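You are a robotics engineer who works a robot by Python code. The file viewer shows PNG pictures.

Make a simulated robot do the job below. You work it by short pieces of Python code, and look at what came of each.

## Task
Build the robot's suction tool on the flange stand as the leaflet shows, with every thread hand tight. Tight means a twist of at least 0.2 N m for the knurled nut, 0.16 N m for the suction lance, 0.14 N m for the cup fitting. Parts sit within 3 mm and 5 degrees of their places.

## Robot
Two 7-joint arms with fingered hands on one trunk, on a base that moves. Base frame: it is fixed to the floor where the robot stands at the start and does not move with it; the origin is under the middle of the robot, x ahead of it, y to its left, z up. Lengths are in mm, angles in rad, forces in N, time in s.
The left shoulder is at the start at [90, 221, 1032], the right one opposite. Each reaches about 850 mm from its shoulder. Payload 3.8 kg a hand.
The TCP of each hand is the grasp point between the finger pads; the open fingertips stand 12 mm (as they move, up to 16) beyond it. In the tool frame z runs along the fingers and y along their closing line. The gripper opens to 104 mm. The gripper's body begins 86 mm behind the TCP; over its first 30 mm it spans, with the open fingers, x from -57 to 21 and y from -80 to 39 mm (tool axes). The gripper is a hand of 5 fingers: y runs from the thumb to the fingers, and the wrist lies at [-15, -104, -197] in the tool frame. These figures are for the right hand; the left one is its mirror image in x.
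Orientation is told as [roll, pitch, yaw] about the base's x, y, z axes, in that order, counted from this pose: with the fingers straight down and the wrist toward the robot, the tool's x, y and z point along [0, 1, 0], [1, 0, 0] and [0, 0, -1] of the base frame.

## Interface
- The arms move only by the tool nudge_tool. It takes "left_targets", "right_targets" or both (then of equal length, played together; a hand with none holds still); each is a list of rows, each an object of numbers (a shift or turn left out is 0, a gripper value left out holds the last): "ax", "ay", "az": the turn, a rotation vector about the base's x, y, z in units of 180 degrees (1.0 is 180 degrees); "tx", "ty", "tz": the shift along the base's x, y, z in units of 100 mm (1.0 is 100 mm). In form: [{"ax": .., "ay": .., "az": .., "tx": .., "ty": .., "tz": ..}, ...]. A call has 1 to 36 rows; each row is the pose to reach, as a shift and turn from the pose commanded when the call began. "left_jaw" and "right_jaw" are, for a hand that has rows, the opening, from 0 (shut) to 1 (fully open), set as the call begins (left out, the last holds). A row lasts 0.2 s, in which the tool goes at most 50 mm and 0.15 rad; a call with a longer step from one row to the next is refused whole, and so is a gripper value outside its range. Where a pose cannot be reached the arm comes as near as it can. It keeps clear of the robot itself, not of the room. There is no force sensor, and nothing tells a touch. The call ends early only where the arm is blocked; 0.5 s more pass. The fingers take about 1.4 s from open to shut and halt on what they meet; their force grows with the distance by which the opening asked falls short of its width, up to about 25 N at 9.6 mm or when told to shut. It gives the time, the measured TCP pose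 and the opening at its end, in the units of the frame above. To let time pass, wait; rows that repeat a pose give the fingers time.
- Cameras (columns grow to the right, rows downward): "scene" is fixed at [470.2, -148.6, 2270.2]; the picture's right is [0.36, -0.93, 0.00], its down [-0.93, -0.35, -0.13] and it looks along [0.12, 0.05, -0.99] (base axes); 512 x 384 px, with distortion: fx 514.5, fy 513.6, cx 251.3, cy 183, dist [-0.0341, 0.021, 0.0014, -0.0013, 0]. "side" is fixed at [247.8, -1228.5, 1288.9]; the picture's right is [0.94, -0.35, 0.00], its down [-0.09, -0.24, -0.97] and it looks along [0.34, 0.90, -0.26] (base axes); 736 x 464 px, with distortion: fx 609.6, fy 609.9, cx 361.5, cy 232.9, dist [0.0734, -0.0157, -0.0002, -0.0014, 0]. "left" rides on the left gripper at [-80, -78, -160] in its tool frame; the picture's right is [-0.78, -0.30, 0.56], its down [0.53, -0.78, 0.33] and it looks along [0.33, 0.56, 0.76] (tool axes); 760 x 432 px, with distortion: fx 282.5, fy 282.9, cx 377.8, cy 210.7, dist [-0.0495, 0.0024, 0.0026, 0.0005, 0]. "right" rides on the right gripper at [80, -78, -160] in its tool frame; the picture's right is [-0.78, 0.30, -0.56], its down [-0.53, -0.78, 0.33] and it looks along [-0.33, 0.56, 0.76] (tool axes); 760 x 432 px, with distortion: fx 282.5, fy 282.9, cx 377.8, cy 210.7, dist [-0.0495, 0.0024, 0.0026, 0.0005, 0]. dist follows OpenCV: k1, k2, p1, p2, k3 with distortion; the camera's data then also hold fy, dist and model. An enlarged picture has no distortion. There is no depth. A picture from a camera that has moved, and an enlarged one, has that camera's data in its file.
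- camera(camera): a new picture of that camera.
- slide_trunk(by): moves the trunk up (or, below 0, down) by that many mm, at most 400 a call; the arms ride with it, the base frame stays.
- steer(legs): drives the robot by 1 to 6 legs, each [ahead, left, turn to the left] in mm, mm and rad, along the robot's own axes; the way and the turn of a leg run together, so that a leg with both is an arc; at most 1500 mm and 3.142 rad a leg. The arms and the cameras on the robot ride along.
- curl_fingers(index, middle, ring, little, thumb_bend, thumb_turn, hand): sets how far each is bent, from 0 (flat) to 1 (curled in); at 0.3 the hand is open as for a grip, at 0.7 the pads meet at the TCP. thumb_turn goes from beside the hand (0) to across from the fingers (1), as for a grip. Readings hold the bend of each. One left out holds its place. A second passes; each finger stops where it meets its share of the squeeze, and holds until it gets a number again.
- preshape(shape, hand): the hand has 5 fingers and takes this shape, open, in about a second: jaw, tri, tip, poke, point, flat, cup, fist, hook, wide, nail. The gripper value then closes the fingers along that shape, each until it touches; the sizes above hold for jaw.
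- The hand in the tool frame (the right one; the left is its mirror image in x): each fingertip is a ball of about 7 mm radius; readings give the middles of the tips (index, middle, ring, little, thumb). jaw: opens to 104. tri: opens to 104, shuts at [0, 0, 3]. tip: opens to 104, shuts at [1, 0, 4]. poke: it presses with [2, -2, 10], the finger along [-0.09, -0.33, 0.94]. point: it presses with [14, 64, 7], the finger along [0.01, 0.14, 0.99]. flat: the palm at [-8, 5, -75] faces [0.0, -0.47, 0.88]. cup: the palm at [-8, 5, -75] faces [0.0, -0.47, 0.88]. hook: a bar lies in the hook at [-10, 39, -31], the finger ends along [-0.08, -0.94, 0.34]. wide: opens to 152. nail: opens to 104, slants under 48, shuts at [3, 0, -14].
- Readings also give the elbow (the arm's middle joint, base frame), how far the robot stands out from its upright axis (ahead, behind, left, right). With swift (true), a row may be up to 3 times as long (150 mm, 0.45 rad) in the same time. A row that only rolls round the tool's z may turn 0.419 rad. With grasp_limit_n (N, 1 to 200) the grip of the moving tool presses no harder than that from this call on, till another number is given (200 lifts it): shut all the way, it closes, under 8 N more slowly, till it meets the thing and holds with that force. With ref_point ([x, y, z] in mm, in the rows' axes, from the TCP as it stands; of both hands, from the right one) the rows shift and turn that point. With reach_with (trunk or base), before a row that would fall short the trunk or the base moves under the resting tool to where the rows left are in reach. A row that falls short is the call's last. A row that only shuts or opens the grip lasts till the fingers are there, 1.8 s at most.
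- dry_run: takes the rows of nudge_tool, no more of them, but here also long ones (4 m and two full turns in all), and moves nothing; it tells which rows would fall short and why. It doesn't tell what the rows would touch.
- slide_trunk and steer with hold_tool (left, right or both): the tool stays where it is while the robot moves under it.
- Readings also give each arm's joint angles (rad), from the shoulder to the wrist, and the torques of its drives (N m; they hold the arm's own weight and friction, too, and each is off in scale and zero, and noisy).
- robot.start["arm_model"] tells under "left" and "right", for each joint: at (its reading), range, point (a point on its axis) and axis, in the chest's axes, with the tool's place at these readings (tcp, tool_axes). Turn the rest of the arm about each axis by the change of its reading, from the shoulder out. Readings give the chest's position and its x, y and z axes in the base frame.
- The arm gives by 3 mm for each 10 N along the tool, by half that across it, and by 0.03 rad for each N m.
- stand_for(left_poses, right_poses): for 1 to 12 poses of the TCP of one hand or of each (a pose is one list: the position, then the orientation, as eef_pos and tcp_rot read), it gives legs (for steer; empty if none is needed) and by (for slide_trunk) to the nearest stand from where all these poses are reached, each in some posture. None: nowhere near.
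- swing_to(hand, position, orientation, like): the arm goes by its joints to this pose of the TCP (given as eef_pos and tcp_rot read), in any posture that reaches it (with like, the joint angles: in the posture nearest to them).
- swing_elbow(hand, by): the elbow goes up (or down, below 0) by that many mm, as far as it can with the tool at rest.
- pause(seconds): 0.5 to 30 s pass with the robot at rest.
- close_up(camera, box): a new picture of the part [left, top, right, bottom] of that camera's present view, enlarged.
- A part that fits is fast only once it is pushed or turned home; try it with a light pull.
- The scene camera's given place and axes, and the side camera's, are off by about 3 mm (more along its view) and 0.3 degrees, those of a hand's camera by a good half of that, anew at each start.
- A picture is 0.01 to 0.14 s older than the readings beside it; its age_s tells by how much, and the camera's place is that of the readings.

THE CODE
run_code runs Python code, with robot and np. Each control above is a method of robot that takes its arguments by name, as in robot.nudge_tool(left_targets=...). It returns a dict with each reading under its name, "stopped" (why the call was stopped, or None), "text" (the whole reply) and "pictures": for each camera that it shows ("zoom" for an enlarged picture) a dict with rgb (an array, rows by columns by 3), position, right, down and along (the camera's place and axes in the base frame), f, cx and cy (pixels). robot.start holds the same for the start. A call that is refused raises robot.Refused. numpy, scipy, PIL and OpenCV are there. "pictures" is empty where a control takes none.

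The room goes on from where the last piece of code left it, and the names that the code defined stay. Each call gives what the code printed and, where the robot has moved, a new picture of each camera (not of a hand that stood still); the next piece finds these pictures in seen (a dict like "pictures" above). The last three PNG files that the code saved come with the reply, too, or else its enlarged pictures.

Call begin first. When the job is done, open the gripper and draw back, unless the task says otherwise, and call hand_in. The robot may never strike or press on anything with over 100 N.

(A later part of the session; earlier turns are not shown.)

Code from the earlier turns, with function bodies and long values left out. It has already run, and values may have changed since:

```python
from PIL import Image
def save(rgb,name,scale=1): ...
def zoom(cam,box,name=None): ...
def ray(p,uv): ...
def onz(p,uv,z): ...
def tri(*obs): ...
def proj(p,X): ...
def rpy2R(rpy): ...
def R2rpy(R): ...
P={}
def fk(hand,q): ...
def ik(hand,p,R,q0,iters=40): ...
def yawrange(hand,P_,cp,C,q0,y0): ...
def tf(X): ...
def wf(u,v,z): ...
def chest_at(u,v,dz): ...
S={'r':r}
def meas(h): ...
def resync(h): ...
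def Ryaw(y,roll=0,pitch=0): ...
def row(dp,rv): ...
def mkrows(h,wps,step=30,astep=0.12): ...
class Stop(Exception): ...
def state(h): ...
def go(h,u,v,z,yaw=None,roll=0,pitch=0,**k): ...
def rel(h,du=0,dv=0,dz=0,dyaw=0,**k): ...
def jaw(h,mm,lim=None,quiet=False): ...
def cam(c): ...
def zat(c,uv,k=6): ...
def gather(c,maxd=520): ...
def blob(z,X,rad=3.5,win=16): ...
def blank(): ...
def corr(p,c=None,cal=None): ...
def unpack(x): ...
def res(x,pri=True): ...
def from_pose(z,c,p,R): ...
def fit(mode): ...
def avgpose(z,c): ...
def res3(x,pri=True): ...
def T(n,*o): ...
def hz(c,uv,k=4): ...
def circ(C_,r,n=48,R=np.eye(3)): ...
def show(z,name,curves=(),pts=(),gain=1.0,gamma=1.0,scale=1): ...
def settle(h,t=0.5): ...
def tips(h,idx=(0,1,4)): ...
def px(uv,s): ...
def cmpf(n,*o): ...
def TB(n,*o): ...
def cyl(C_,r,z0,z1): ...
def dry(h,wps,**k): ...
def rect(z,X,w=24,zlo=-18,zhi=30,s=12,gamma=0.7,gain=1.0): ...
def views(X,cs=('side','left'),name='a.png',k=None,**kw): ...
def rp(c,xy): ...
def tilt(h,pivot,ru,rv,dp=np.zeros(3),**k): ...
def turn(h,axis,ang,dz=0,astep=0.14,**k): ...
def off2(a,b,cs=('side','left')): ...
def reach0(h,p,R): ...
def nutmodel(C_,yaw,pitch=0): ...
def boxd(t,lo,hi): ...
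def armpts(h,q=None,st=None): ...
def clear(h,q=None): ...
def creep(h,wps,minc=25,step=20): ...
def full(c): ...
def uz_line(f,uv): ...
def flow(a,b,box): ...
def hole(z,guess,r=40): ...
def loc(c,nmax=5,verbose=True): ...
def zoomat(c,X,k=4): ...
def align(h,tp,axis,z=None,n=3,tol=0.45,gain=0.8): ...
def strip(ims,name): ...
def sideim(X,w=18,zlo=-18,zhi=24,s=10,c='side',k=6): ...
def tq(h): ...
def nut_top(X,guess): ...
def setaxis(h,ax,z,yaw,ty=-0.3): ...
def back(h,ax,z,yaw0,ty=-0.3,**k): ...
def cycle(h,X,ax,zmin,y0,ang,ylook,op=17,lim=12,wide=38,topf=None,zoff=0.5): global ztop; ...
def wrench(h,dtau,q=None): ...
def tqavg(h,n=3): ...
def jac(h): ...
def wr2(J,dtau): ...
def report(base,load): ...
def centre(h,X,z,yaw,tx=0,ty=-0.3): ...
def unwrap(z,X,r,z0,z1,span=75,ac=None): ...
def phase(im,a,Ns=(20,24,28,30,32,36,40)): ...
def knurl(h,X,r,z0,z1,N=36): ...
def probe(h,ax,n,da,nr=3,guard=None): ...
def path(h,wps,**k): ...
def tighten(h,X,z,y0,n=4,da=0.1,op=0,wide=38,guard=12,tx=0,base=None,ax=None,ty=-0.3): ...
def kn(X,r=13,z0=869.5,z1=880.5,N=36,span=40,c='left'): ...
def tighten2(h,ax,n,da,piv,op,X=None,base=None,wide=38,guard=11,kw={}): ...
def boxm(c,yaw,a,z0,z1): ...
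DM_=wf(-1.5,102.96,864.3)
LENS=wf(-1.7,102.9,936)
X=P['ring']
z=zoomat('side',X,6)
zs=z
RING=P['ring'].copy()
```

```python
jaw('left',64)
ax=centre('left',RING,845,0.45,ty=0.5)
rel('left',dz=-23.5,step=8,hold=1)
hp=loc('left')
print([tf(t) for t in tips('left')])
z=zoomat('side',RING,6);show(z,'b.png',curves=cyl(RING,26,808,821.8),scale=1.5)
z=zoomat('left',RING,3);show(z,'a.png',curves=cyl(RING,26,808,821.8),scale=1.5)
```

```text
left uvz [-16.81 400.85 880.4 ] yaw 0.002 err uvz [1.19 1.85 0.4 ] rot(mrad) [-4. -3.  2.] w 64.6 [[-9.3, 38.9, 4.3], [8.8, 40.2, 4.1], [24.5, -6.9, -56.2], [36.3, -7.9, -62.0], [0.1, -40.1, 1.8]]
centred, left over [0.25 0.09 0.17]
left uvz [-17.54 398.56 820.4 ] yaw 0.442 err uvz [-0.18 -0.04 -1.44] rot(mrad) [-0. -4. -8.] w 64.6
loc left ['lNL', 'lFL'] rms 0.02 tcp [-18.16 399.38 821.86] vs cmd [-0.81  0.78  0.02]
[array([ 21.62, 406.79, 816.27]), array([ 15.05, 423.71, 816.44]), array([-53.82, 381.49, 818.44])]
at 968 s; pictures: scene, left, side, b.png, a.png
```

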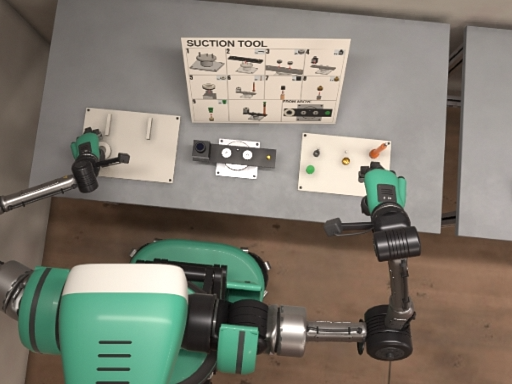

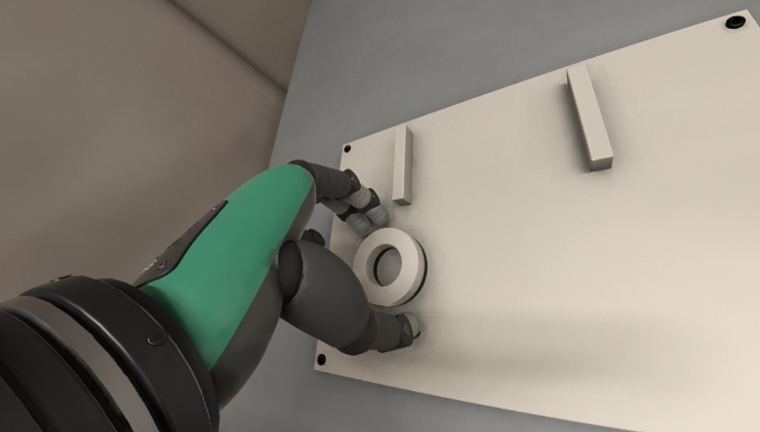

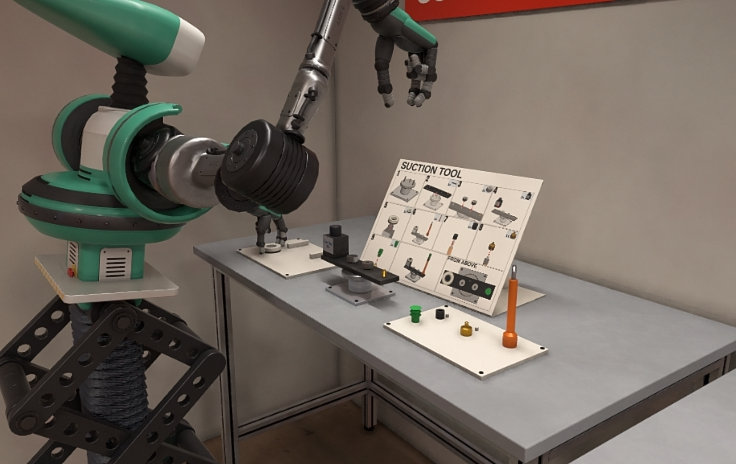

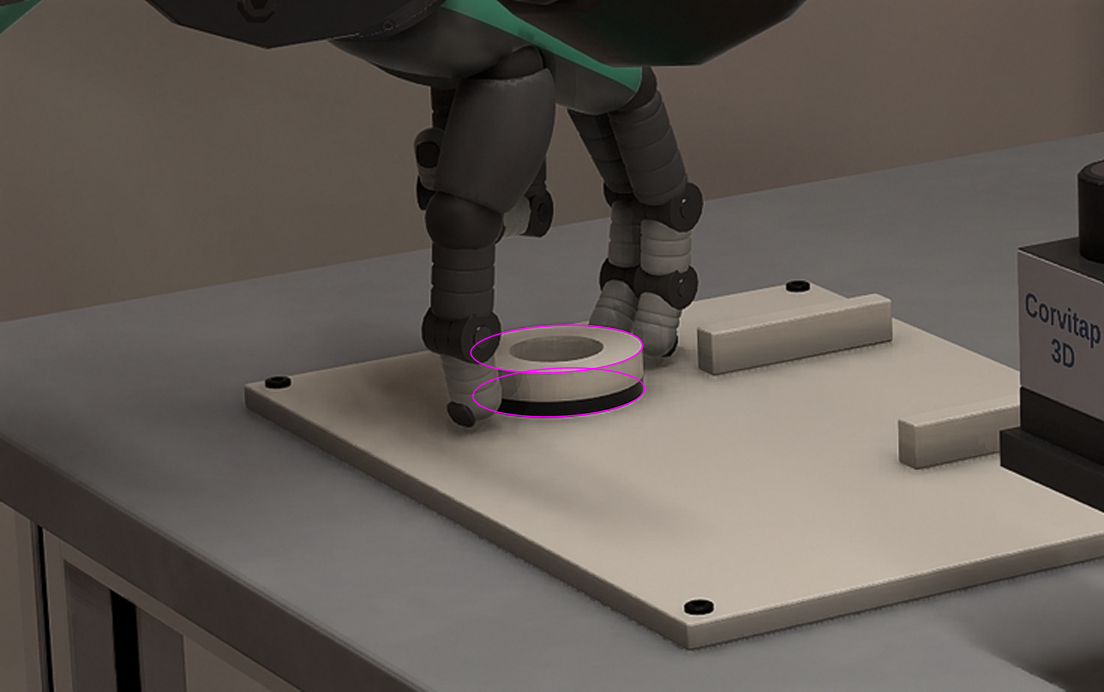

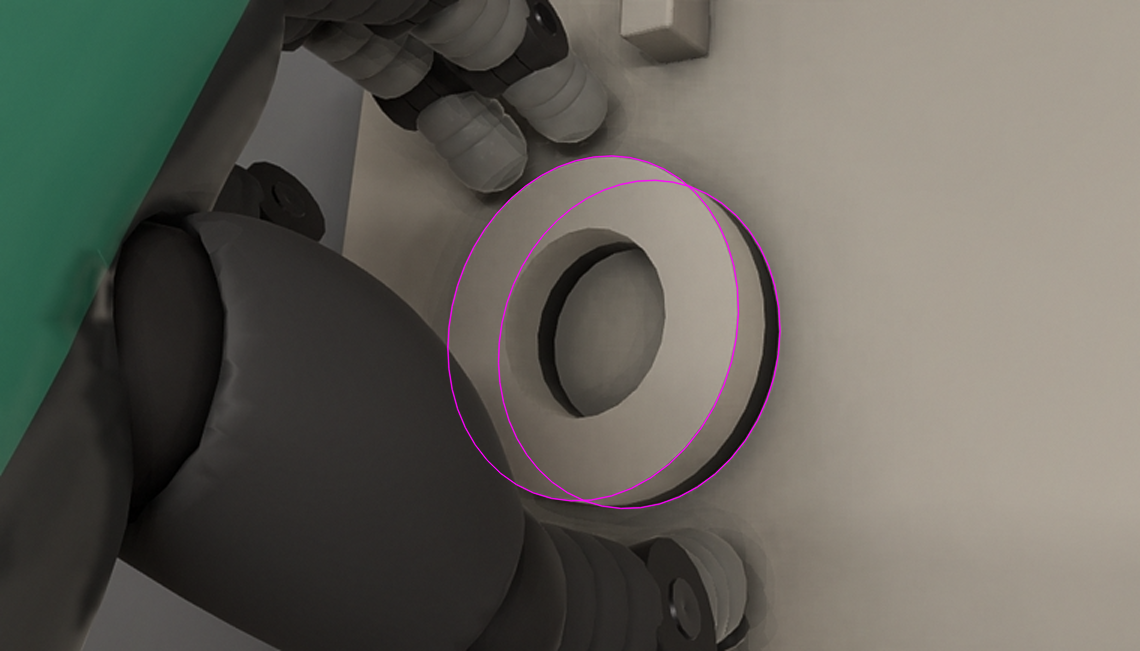

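```python
rel('left',dz=-1.5,hold=1)
jaw('left',43,lim=7)
jaw('left',43)
hp0=loc('left')
z=zoomat('left',RING,3);show(z,'a.png',curves=cyl(RING,26,808,821.8)+[circ(RING,14.25)],scale=1.5)
rel('left',dz=10,step=5,hold=1)
hp=loc('left')
RT=hp0[1].T@(RING-hp0[0]);print(RT)
Xr=hp[0]+hp[1]@RT
z=zoomat('side',Xr,6);show(z,'b.png',curves=cyl(Xr,26,Xr[2]-14,Xr[2]),scale=1.5)
z=zoomat('left',Xr,3);show(z,'c.png',curves=cyl(Xr,26,Xr[2]-14,Xr[2])+[circ(Xr,14.25)],scale=1.5)
print(S['r']['left_fingertips'])
```

```text
left uvz [-17.37 398.41 820.  ] yaw 0.442 err uvz [-0.01 -0.19 -0.34] rot(mrad) [-0. -4. -8.] w 64.6
left uvz [-17.18 398.36 819.8 ] yaw 0.442 err uvz [ 0.18 -0.24 -0.54] rot(mrad) [ 1. -6. -8.] w 44.1 [[-8.8, 28.4, 4.4], [8.0, 28.5, 3.7], [24.8, -6.4, -61.6], [36.0, -8.3, -66.7], [0.0, -31.2, 3.2]]
left uvz [-17.3  398.29 819.8 ] yaw 0.442 err uvz [ 0.06 -0.31 -0.54] rot(mrad) [-0. -4. -8.] w 44.4 [[-8.8, 28.4, 4.4], [8.0, 28.5, 3.7], [24.6, -5.8, -62.5], [35.5, -6.5, -67.9], [0.0, -31.2, 3.2]]
loc left ['lNL', 'lFL'] rms 0.03 tcp [-17.74 398.4  820.86] vs cmd [-0.38 -0.2   0.52]
left uvz [-16.79 398.25 831.2 ] yaw 0.442 err uvz [ 0.57 -0.35  0.86] rot(mrad) [ 1. -6. -8.] w 44.1
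loc left ['lNL', 'lFL'] rms 0.02 tcp [-17.29 398.58 830.95] vs cmd [ 0.07 -0.02  0.61]
[ 0.78  0.1  -0.9 ]
[[-8.8, 28.4, 4.4], [8.0, 28.5, 3.7], [24.7, -5.7, -61.5], [36.6, -6.9, -66.0], [0.0, -31.2, 3.2]]
at 972 s; pictures: scene, left, side, a.png, b.png, c.png
```

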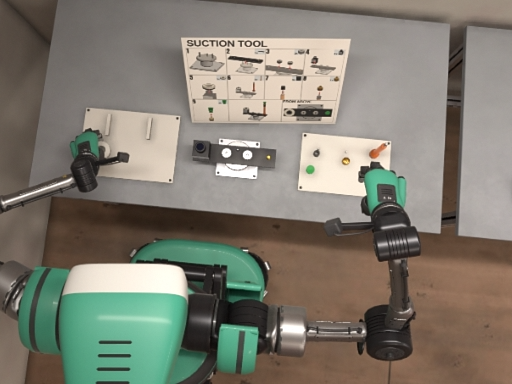

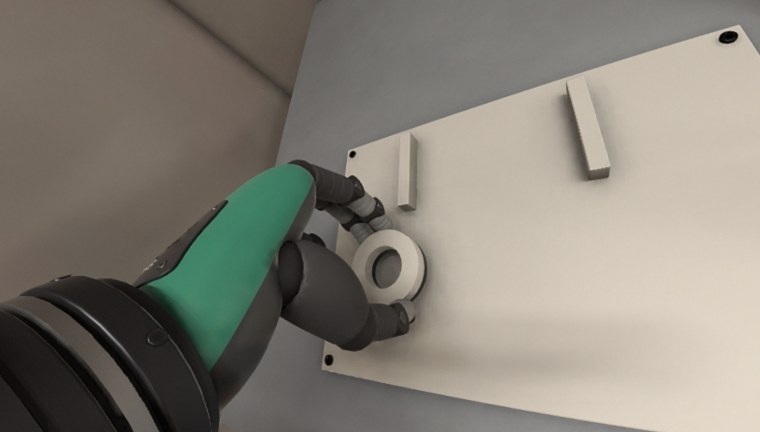

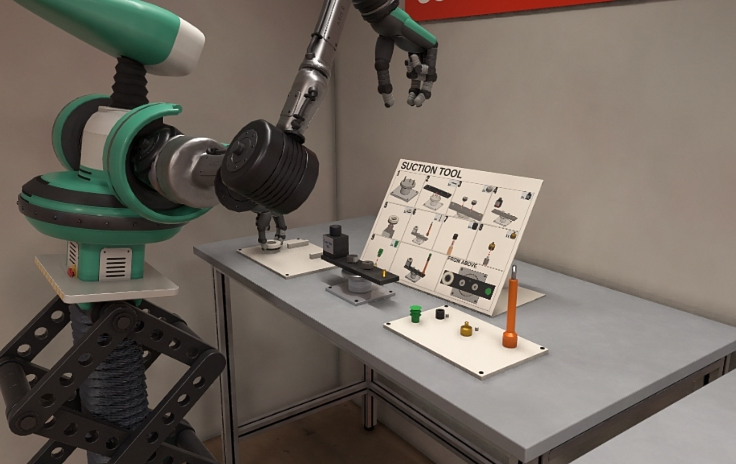

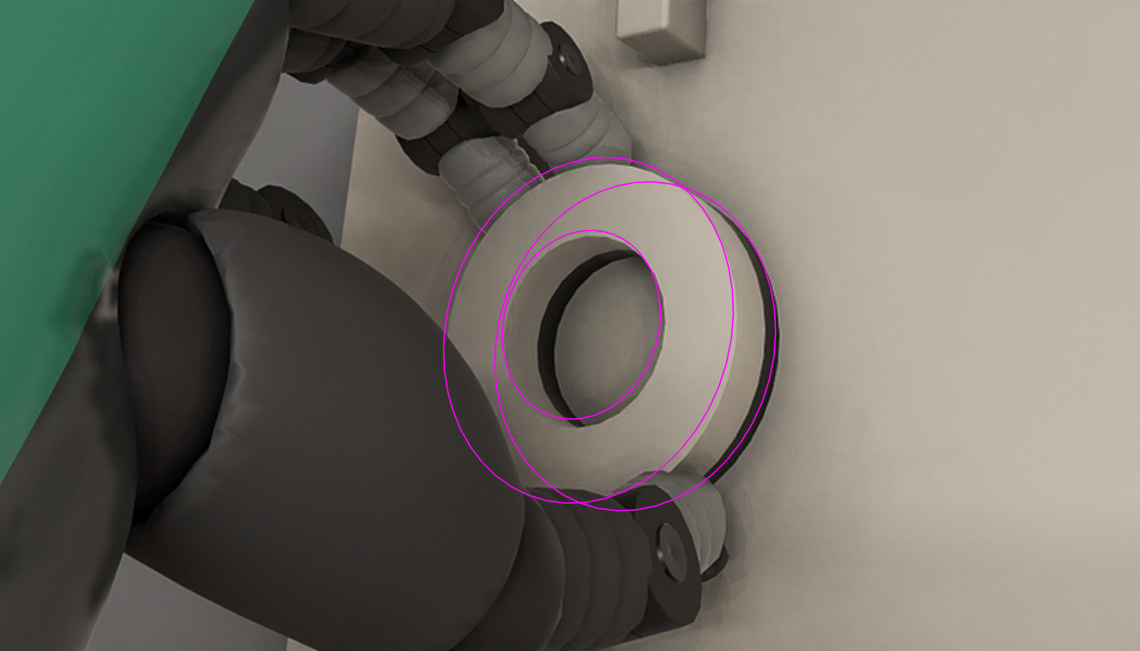

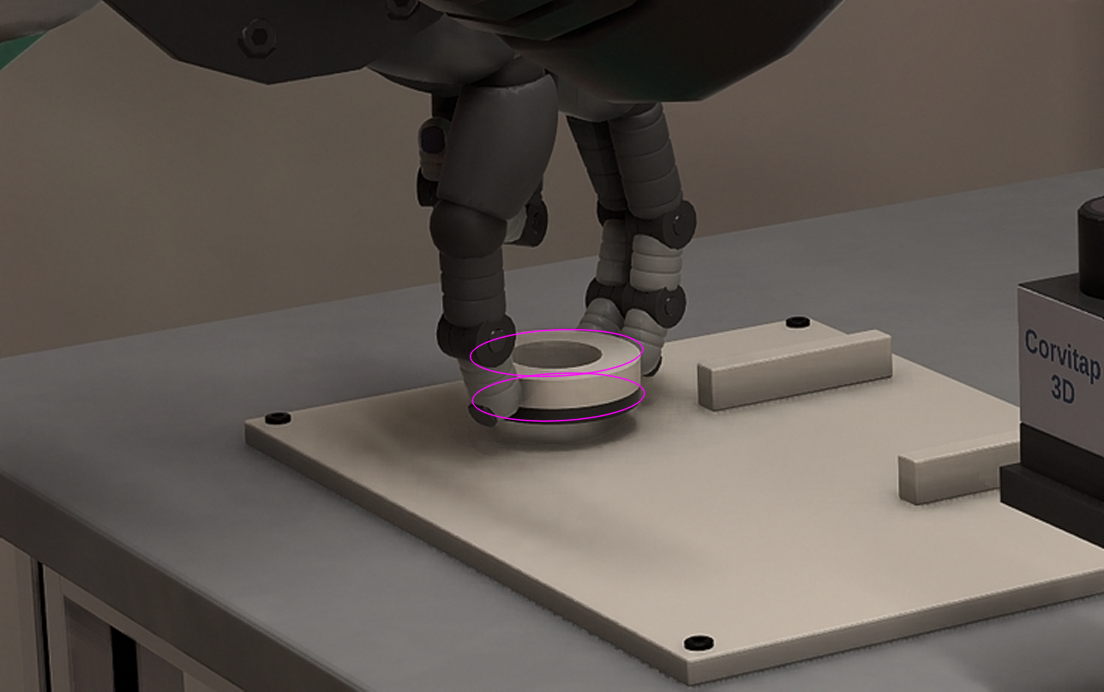

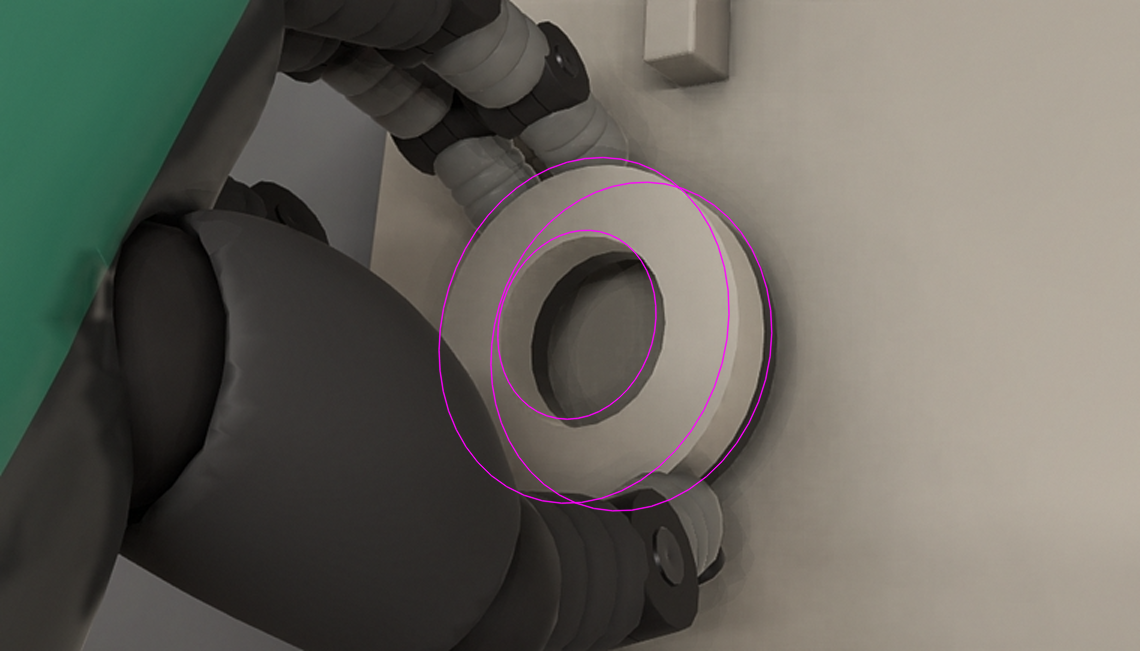

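```python
rel('left',dz=-10.5,step=4,hold=1)
jaw('left',56)
jaw('left',39,lim=9)
jaw('left',39)
hp0=loc('left')
z=zoomat('left',RING,3);show(z,'a.png',curves=cyl(RING,26,808,821.8)+[circ(RING,14.25)],scale=1.5)
rel('left',dz=10,step=5,hold=1)
hp=loc('left')
RT=hp0[1].T@(RING-hp0[0]);print(RT)
Xr=hp[0]+hp[1]@RT
zs=z=zoomat('side',Xr,6);show(z,'b.png',curves=cyl(Xr,26,Xr[2]-14,Xr[2]),scale=1.5)
zl=z=zoomat('left',Xr,3);show(z,'c.png',curves=cyl(Xr,26,Xr[2]-14,Xr[2])+[circ(Xr,14.25)],scale=1.5)
print(S['r']['left_fingertips'])
```

```text
left uvz [-18.48 398.51 820.5 ] yaw 0.442 err uvz [-1.13 -0.09  0.66] rot(mrad) [-0. -4. -8.] w 44.1
left uvz [-18.5  398.82 820.4 ] yaw 0.442 err uvz [-1.14  0.22  0.56] rot(mrad) [-0. -4. -8.] w 57.6 [[-8.2, 34.1, 3.3], [9.1, 35.5, 3.9], [24.7, -7.0, -58.4], [35.7, -8.0, -64.3], [-1.2, -36.4, 2.7]]
left uvz [-18.35 398.99 820.1 ] yaw 0.442 err uvz [-0.99  0.39  0.26] rot(mrad) [-0. -4. -8.] w 44.7 [[-9.0, 28.7, 4.3], [9.4, 29.8, 3.4], [24.1, -6.0, -63.5], [36.7, -7.0, -68.9], [0.4, -28.7, 3.1]]
left uvz [-18.38 398.89 820.1 ] yaw 0.442 err uvz [-1.02  0.29  0.26] rot(mrad) [-0. -4. -8.] w 44.7 [[-9.0, 28.7, 4.3], [9.4, 29.8, 3.4], [24.7, -6.1, -65.0], [37.1, -6.0, -70.4], [0.4, -28.7, 3.1]]
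loc left ['lNL', 'lFL'] rms 0.01 tcp [-17.48 399.25 820.52] vs cmd [-0.12  0.65  0.68]
left uvz [-16.55 399.12 830.2 ] yaw 0.442 err uvz [0.8  0.52 0.36] rot(mrad) [ 1. -6. -8.] w 44.7
loc left ['lNL', 'lFL'] rms 0.02 tcp [-17.35 399.37 828.67] vs cmd [ 0.    0.77 -1.17]
[ 0.12 -0.5  -1.25]
[[-9.0, 28.7, 4.3], [9.4, 29.8, 3.4], [24.7, -6.1, -65.0], [37.1, -6.0, -70.4], [0.4, -28.7, 3.1]]
at 976 s; pictures: scene, side, a.png, b.png, c.png
```

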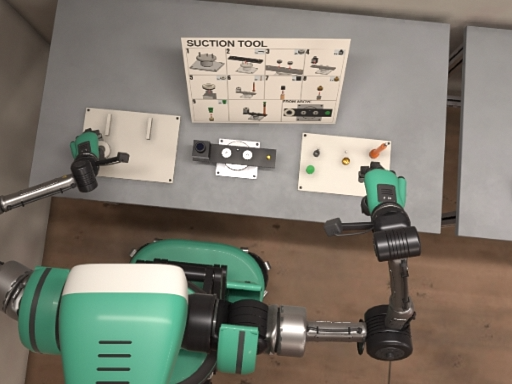

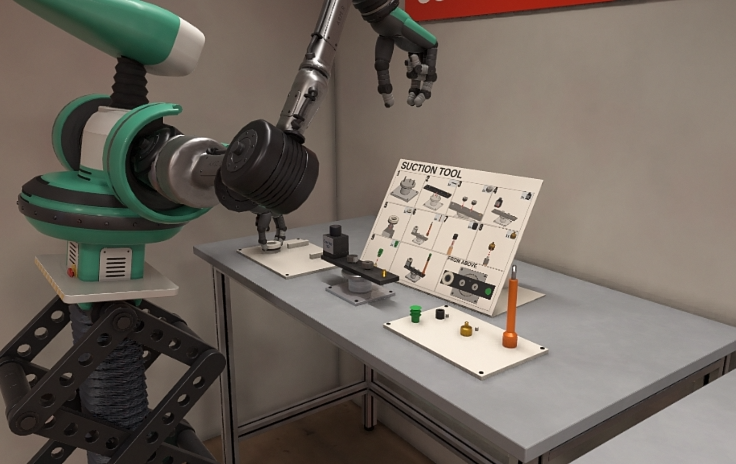

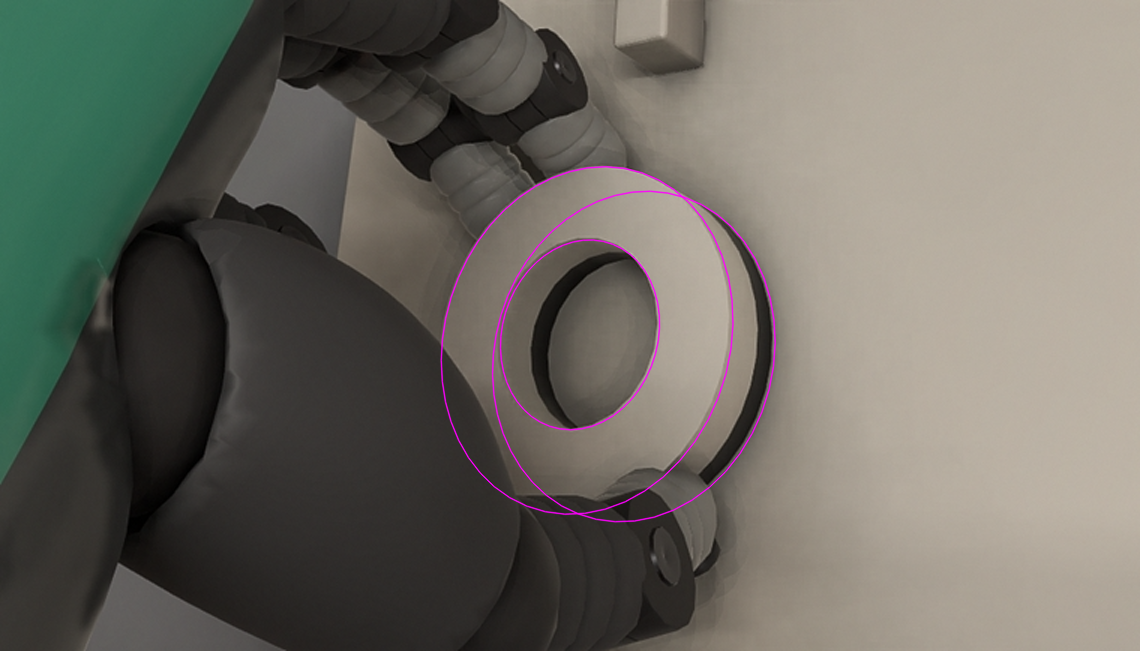

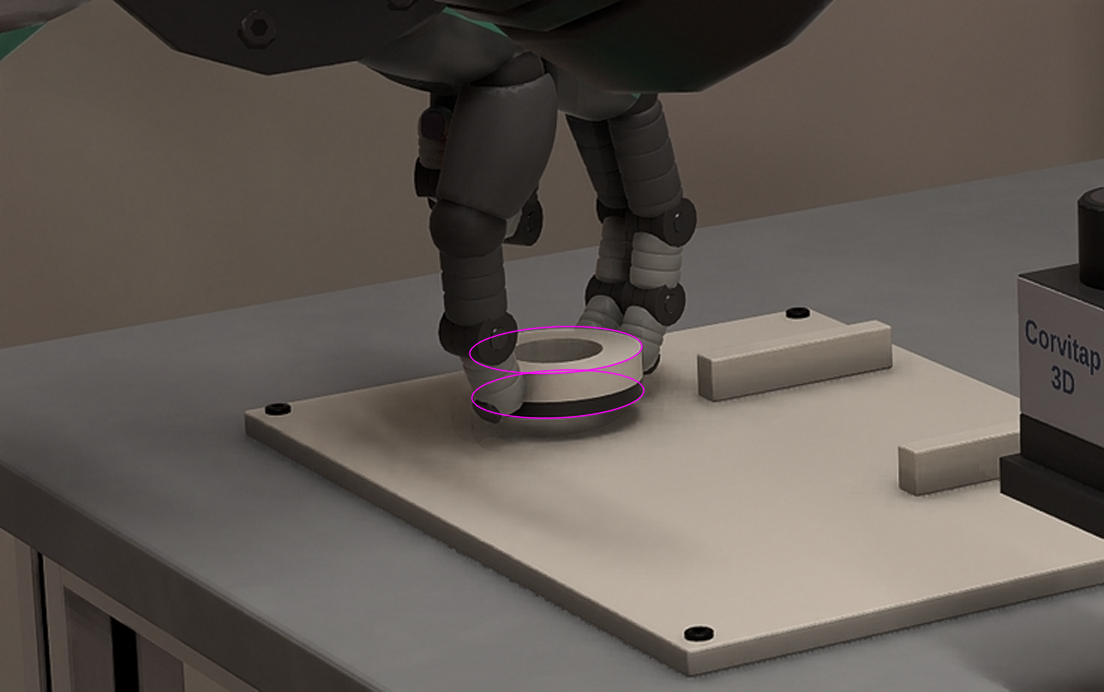

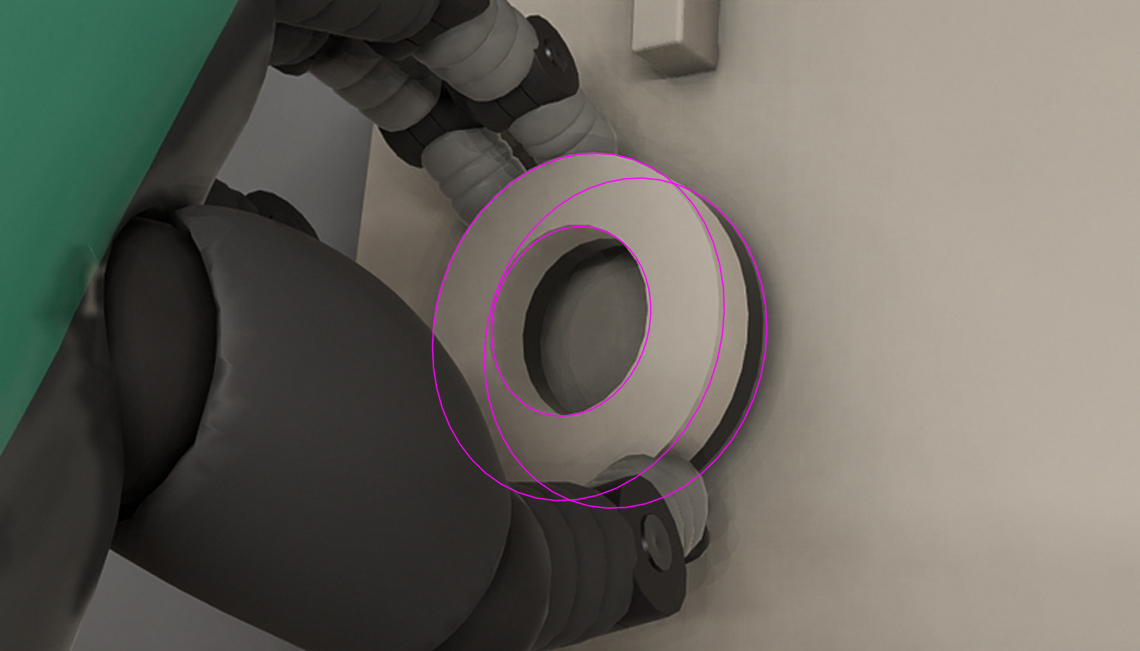

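```python
path('left',[(wf(-17.4,399,900),Ryaw(0.45)),(wf(-17.4,360,962),Ryaw(0.3))],step=20)
path('left',[(wf(-2,103,962),Ryaw(0.0))],step=22,hold=1)
X=align('left',RT,LENS,z=936+14+4)
hp=loc('left');Xr=hp[0]+hp[1]@RT
zs=z=zoomat('side',Xr,6);show(z,'b.png',curves=cyl(Xr,26,Xr[2]-14,Xr[2])+cyl(LENS,13.5,914,936),scale=1.5,gamma=0.7)
zl=z=zoomat('left',Xr,3.5);show(z,'c.png',curves=cyl(Xr,26,Xr[2]-14,Xr[2])+cyl(Xr,14.25,Xr[2]-14,Xr[2]),scale=1.5,gamma=0.7)
print(S['r']['left_fingertips'])
```

```text
left uvz [-16.83 359.58 960.5 ] yaw 0.297 err uvz [ 0.57 -0.42 -1.5 ] rot(mrad) [-4. -2. -3.] w 44.6
left uvz [ -2.19 104.3  962.4 ] yaw -0.007 err uvz [-0.19  1.3   0.4 ] rot(mrad) [-2. -4. -7.] w 44.6
part at [ -2.43 104.34 964.46] off [-0.73  1.44]
part at [ -1.88 103.37 954.67] off [-0.18  0.47]
part at [ -1.69 102.1  954.4 ] off [ 0.01 -0.8 ]
loc left ['sNL', 'sNR', 'lNR', 'rFL'] rms 0.02 tcp [ -1.19 101.97 953.16] vs cmd [0.08 0.5  0.07]
[[-9.0, 28.7, 4.3], [7.6, 29.1, 3.1], [24.9, -4.2, -66.2], [37.2, -5.4, -71.1], [-0.9, -29.3, 3.2]]
at 984 s; pictures: scene, left, side, b.png, c.png
```

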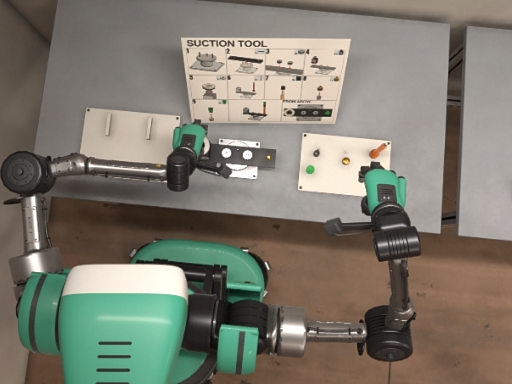

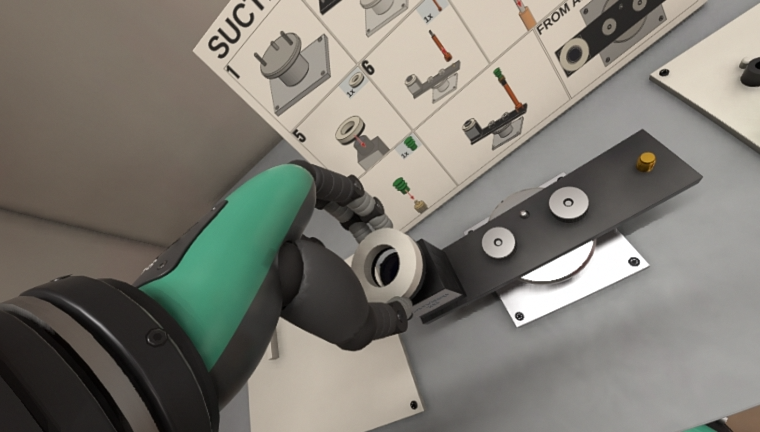

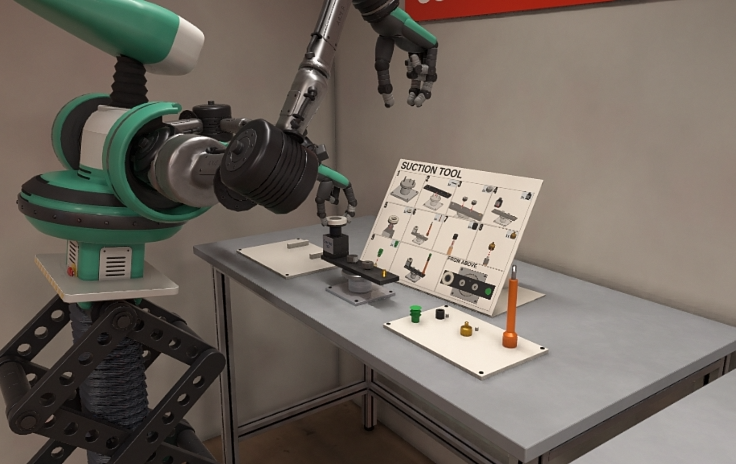

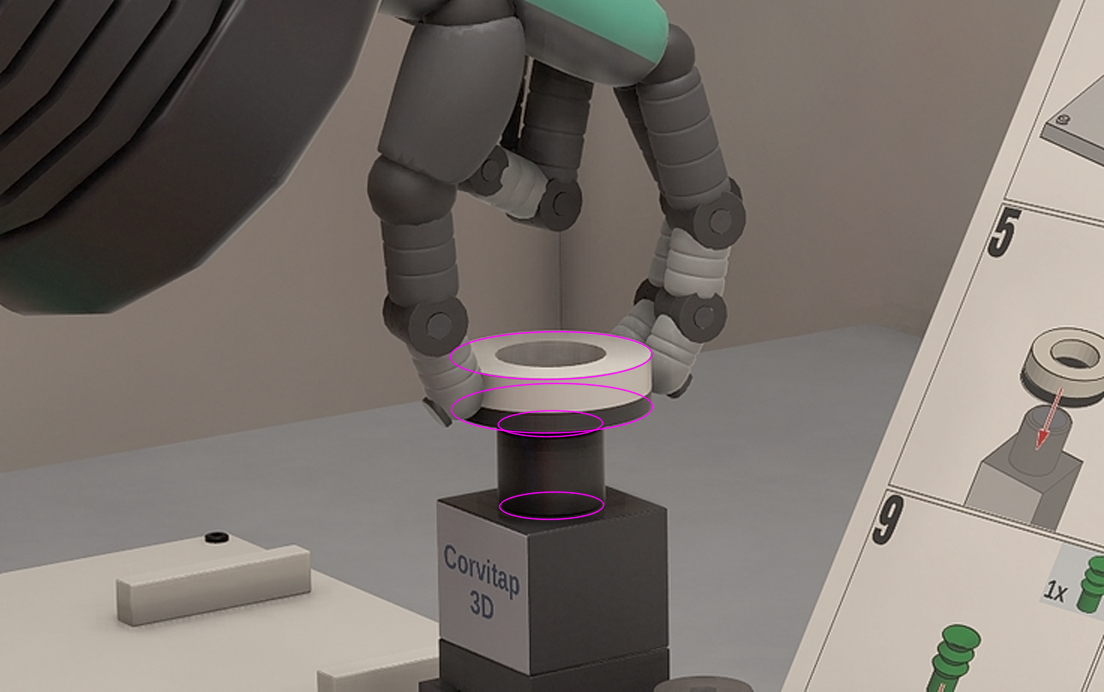

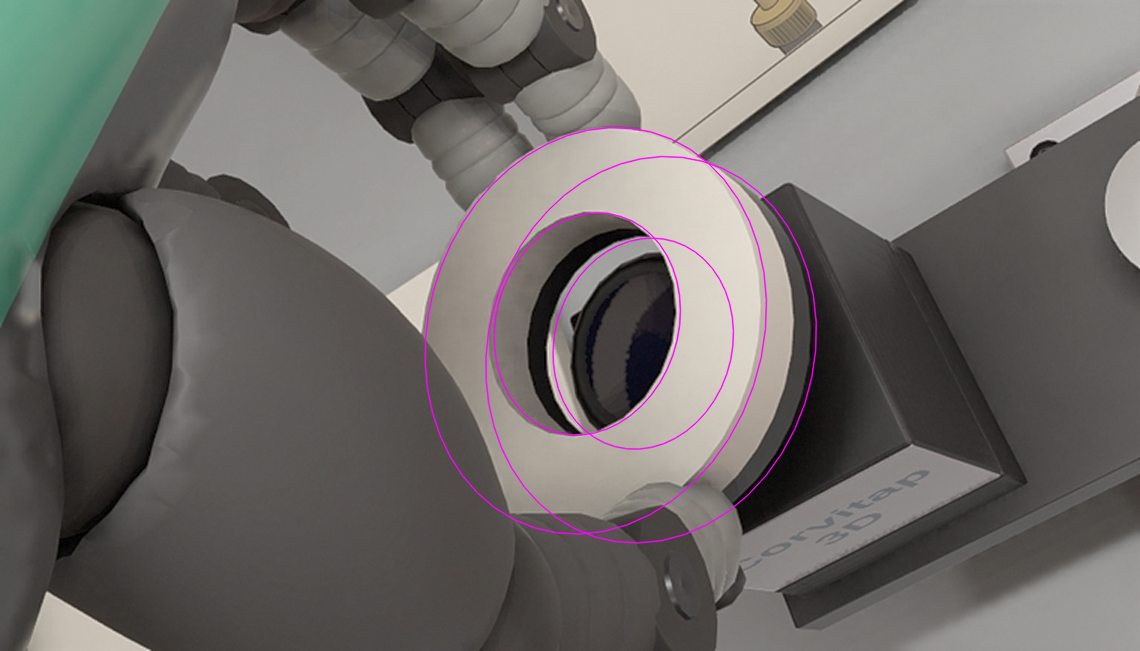

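```python
t0=tqavg('left');J=jac('left')
for dz in (-3,-2.5,-2.5,-3):
    rel('left',dz=dz,hold=1)
    t=tqavg('left',2);w=wr2(J,t-t0);print(np.round(w,2))
    if w[2]<-3.5: break
hp=loc('left');Xr=hp[0]+hp[1]@RT
zs=z=zoomat('side',Xr,6);show(z,'b.png',curves=cyl(Xr,26,Xr[2]-14,Xr[2])+cyl(LENS,13.5,914,936),scale=1.5,gamma=0.7)
zl=z=zoomat('left',Xr,3.5);show(z,'c.png',curves=cyl(Xr,26,Xr[2]-14,Xr[2])+cyl(Xr,14.25,Xr[2]-14,Xr[2]),scale=1.5,gamma=0.7)
```

```text
left uvz [ -1.04 101.29 948.3 ] yaw -0.007 err uvz [ 0.23 -0.19 -1.79] rot(mrad) [-2. -4. -7.] w 43.5
[ 0.37 -0.08 -0.37  0.02 -0.01  0.01]
left uvz [ -1.29 101.88 948.1 ] yaw -0.007 err uvz [-0.03  0.4   0.51] rot(mrad) [-2. -6. -7.] w 43.8
[ 0.87  0.04 -1.26  0.    0.   -0.07]
left uvz [ -0.37 102.97 943.1 ] yaw -0.007 err uvz [ 0.89  1.5  -1.99] rot(mrad) [-2. -4. -7.] w 43.8
[ 0.14  0.22  0.53 -0.02  0.   -0.02]
left uvz [ -0.02 103.5  940.5 ] yaw -0.007 err uvz [ 1.25  2.02 -1.59] rot(mrad) [-2. -4. -7.] w 43.6
[ 0.68  0.01 -0.66  0.02 -0.   -0.07]
loc left ['sNL', 'sNR', 'lNR', 'rFL'] rms 0.02 tcp [ -1.09 102.44 940.89] vs cmd [ 0.18  0.96 -1.21]
at 988 s; pictures: scene, left, side, b.png, c.png
```

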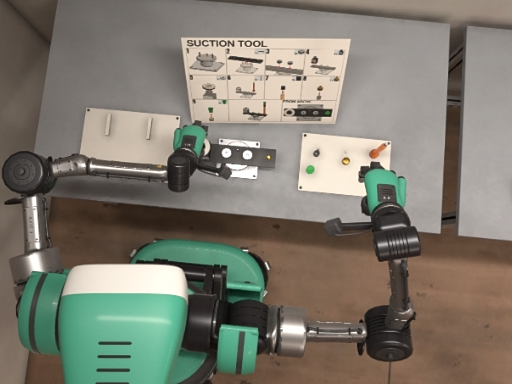

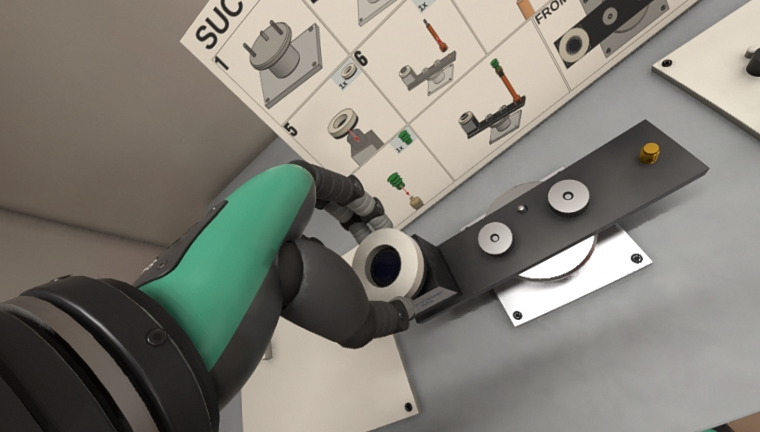

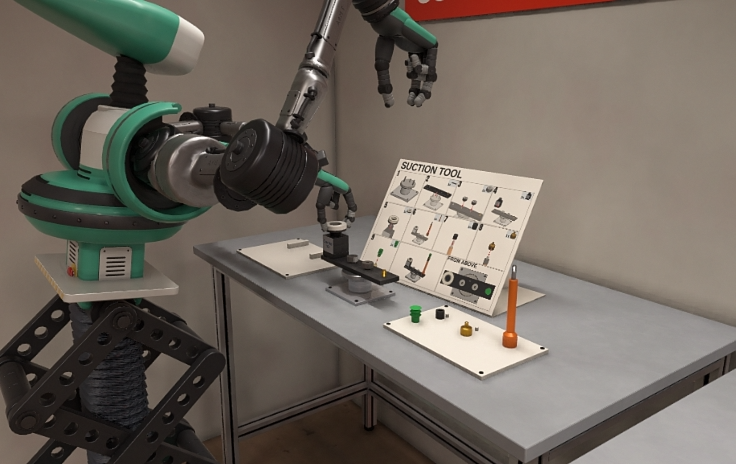

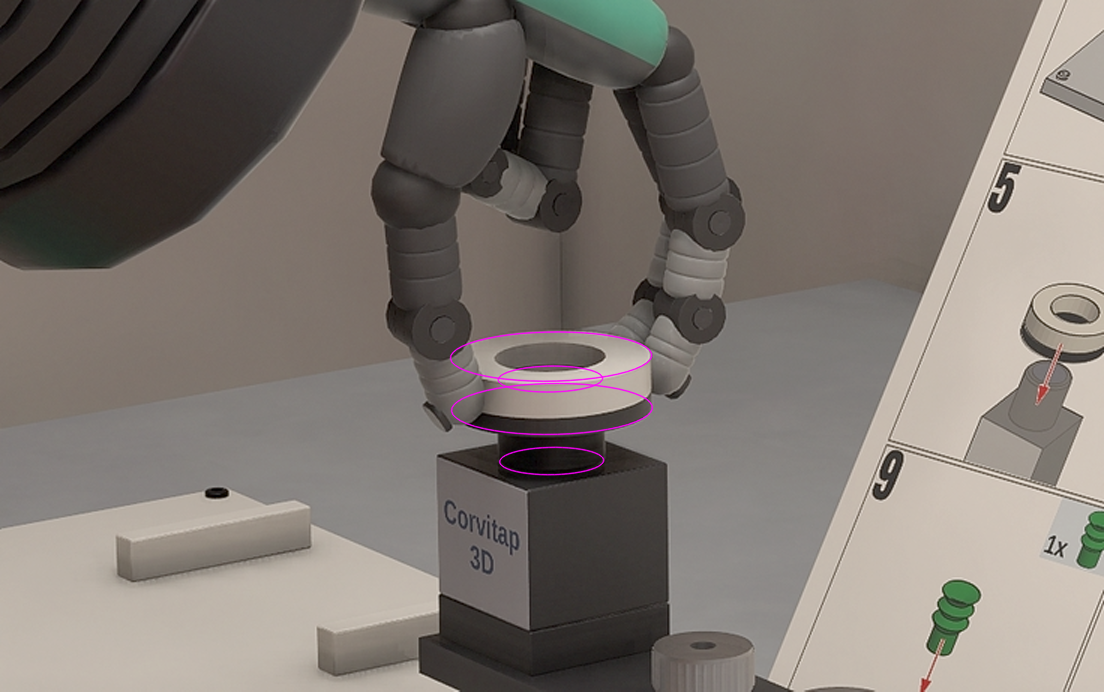

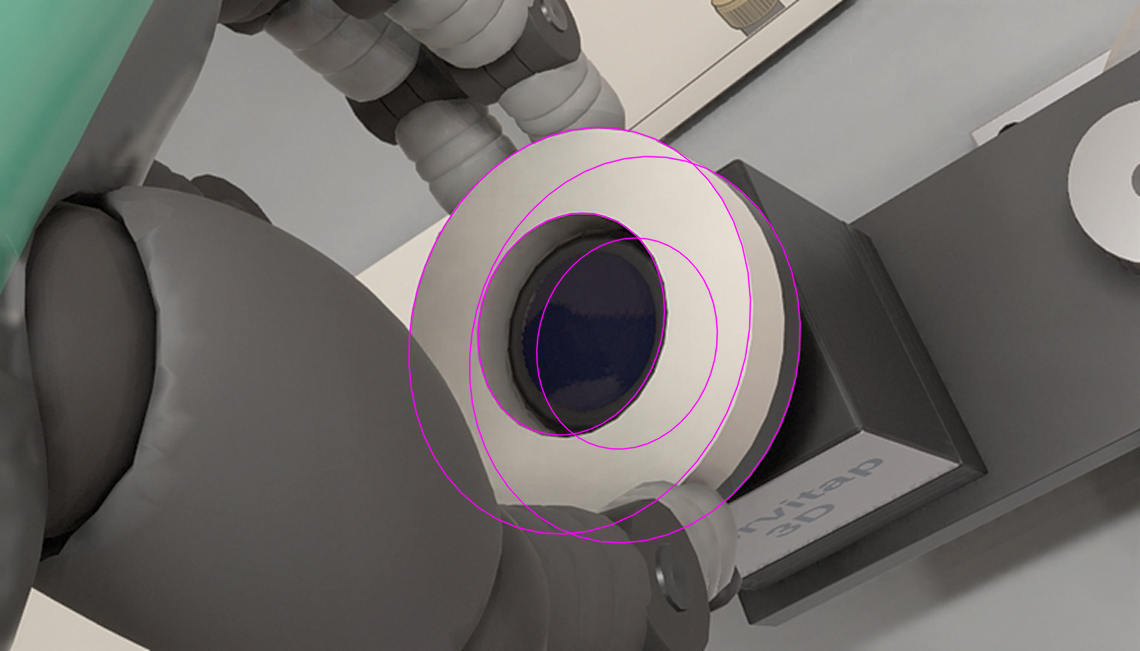

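```python
for dz in (-4,-4,-3,-2,-2,-1.5,-1.5,-1.5):
    rel('left',dz=dz,hold=1)
    t=tqavg('left',2);w=wr2(J,t-t0);print(np.round(w,2))
    if w[2]<-5.5: break
hp=loc('left');Xr=wf(-1.7,102.9,928.3)
zs=z=zoomat('side',Xr,6);show(z,'b.png',curves=cyl(Xr,26,Xr[2]-14,Xr[2]),scale=1.5,gamma=0.6)
zl=z=zoomat('left',Xr,3.5);show(z,'c.png',curves=cyl(Xr,26,Xr[2]-14,Xr[2]),scale=1.5,gamma=0.7)
```

```text
left uvz [ -1.69 102.71 936.8 ] yaw -0.007 err uvz [-0.42  1.24 -1.29] rot(mrad) [-2. -4. -7.] w 43.6
[ 0.46  0.1  -0.4  -0.   -0.    0.03]
left uvz [ -1.55 102.46 932.4 ] yaw -0.007 err uvz [-0.28  0.99 -1.69] rot(mrad) [-2. -6. -7.] w 42.8
[ 0.66 -0.38 -1.01  0.02 -0.02  0.06]
left uvz [ -1.82 102.23 930.3 ] yaw -0.007 err uvz [-0.55  0.75 -0.79] rot(mrad) [-2. -6. -7.] w 42.8
[ 0.56 -0.24 -0.36 -0.   -0.   -0.05]
left uvz [ -1.54 102.88 927.9 ] yaw -0.007 err uvz [-0.27  1.4  -1.19] rot(mrad) [-2. -4. -7.] w 42.8
[ 0.25 -0.49  0.15 -0.    0.01  0.  ]
left uvz [ -1.57 102.37 926.8 ] yaw -0.007 err uvz [-0.31  0.89 -0.29] rot(mrad) [-2. -6. -7.] w 43.0
[ 0.36 -0.32 -2.27 -0.02  0.02 -0.07]
left uvz [ -1.64 102.49 926.5 ] yaw -0.007 err uvz [-0.38  1.02  0.91] rot(mrad) [-2. -6. -7.] w 43.1
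[ 1.12 -0.81 -4.3  -0.01  0.   -0.05]
left uvz [ -1.9  101.94 925.3 ] yaw -0.009 err uvz [-0.63  0.46  1.21] rot(mrad) [-4. -6. -9.] w 44.0
[ 1.61 -0.56 -5.11  0.01 -0.01 -0.06]
left uvz [ -1.93 101.84 925.  ] yaw -0.009 err uvz [-0.66  0.37  2.41] rot(mrad) [-4. -6. -9.] w 44.1
[ 1.96 -0.87 -7.84  0.01 -0.    0.  ]
loc left ['sNL', 'sNR', 'lNR', 'lFR', 'rFL'] rms 0.02 tcp [ -1.07 102.23 926.36] vs cmd [0.2  0.76 3.76]
at 995 s; pictures: scene, left, side, b.png, c.png
```

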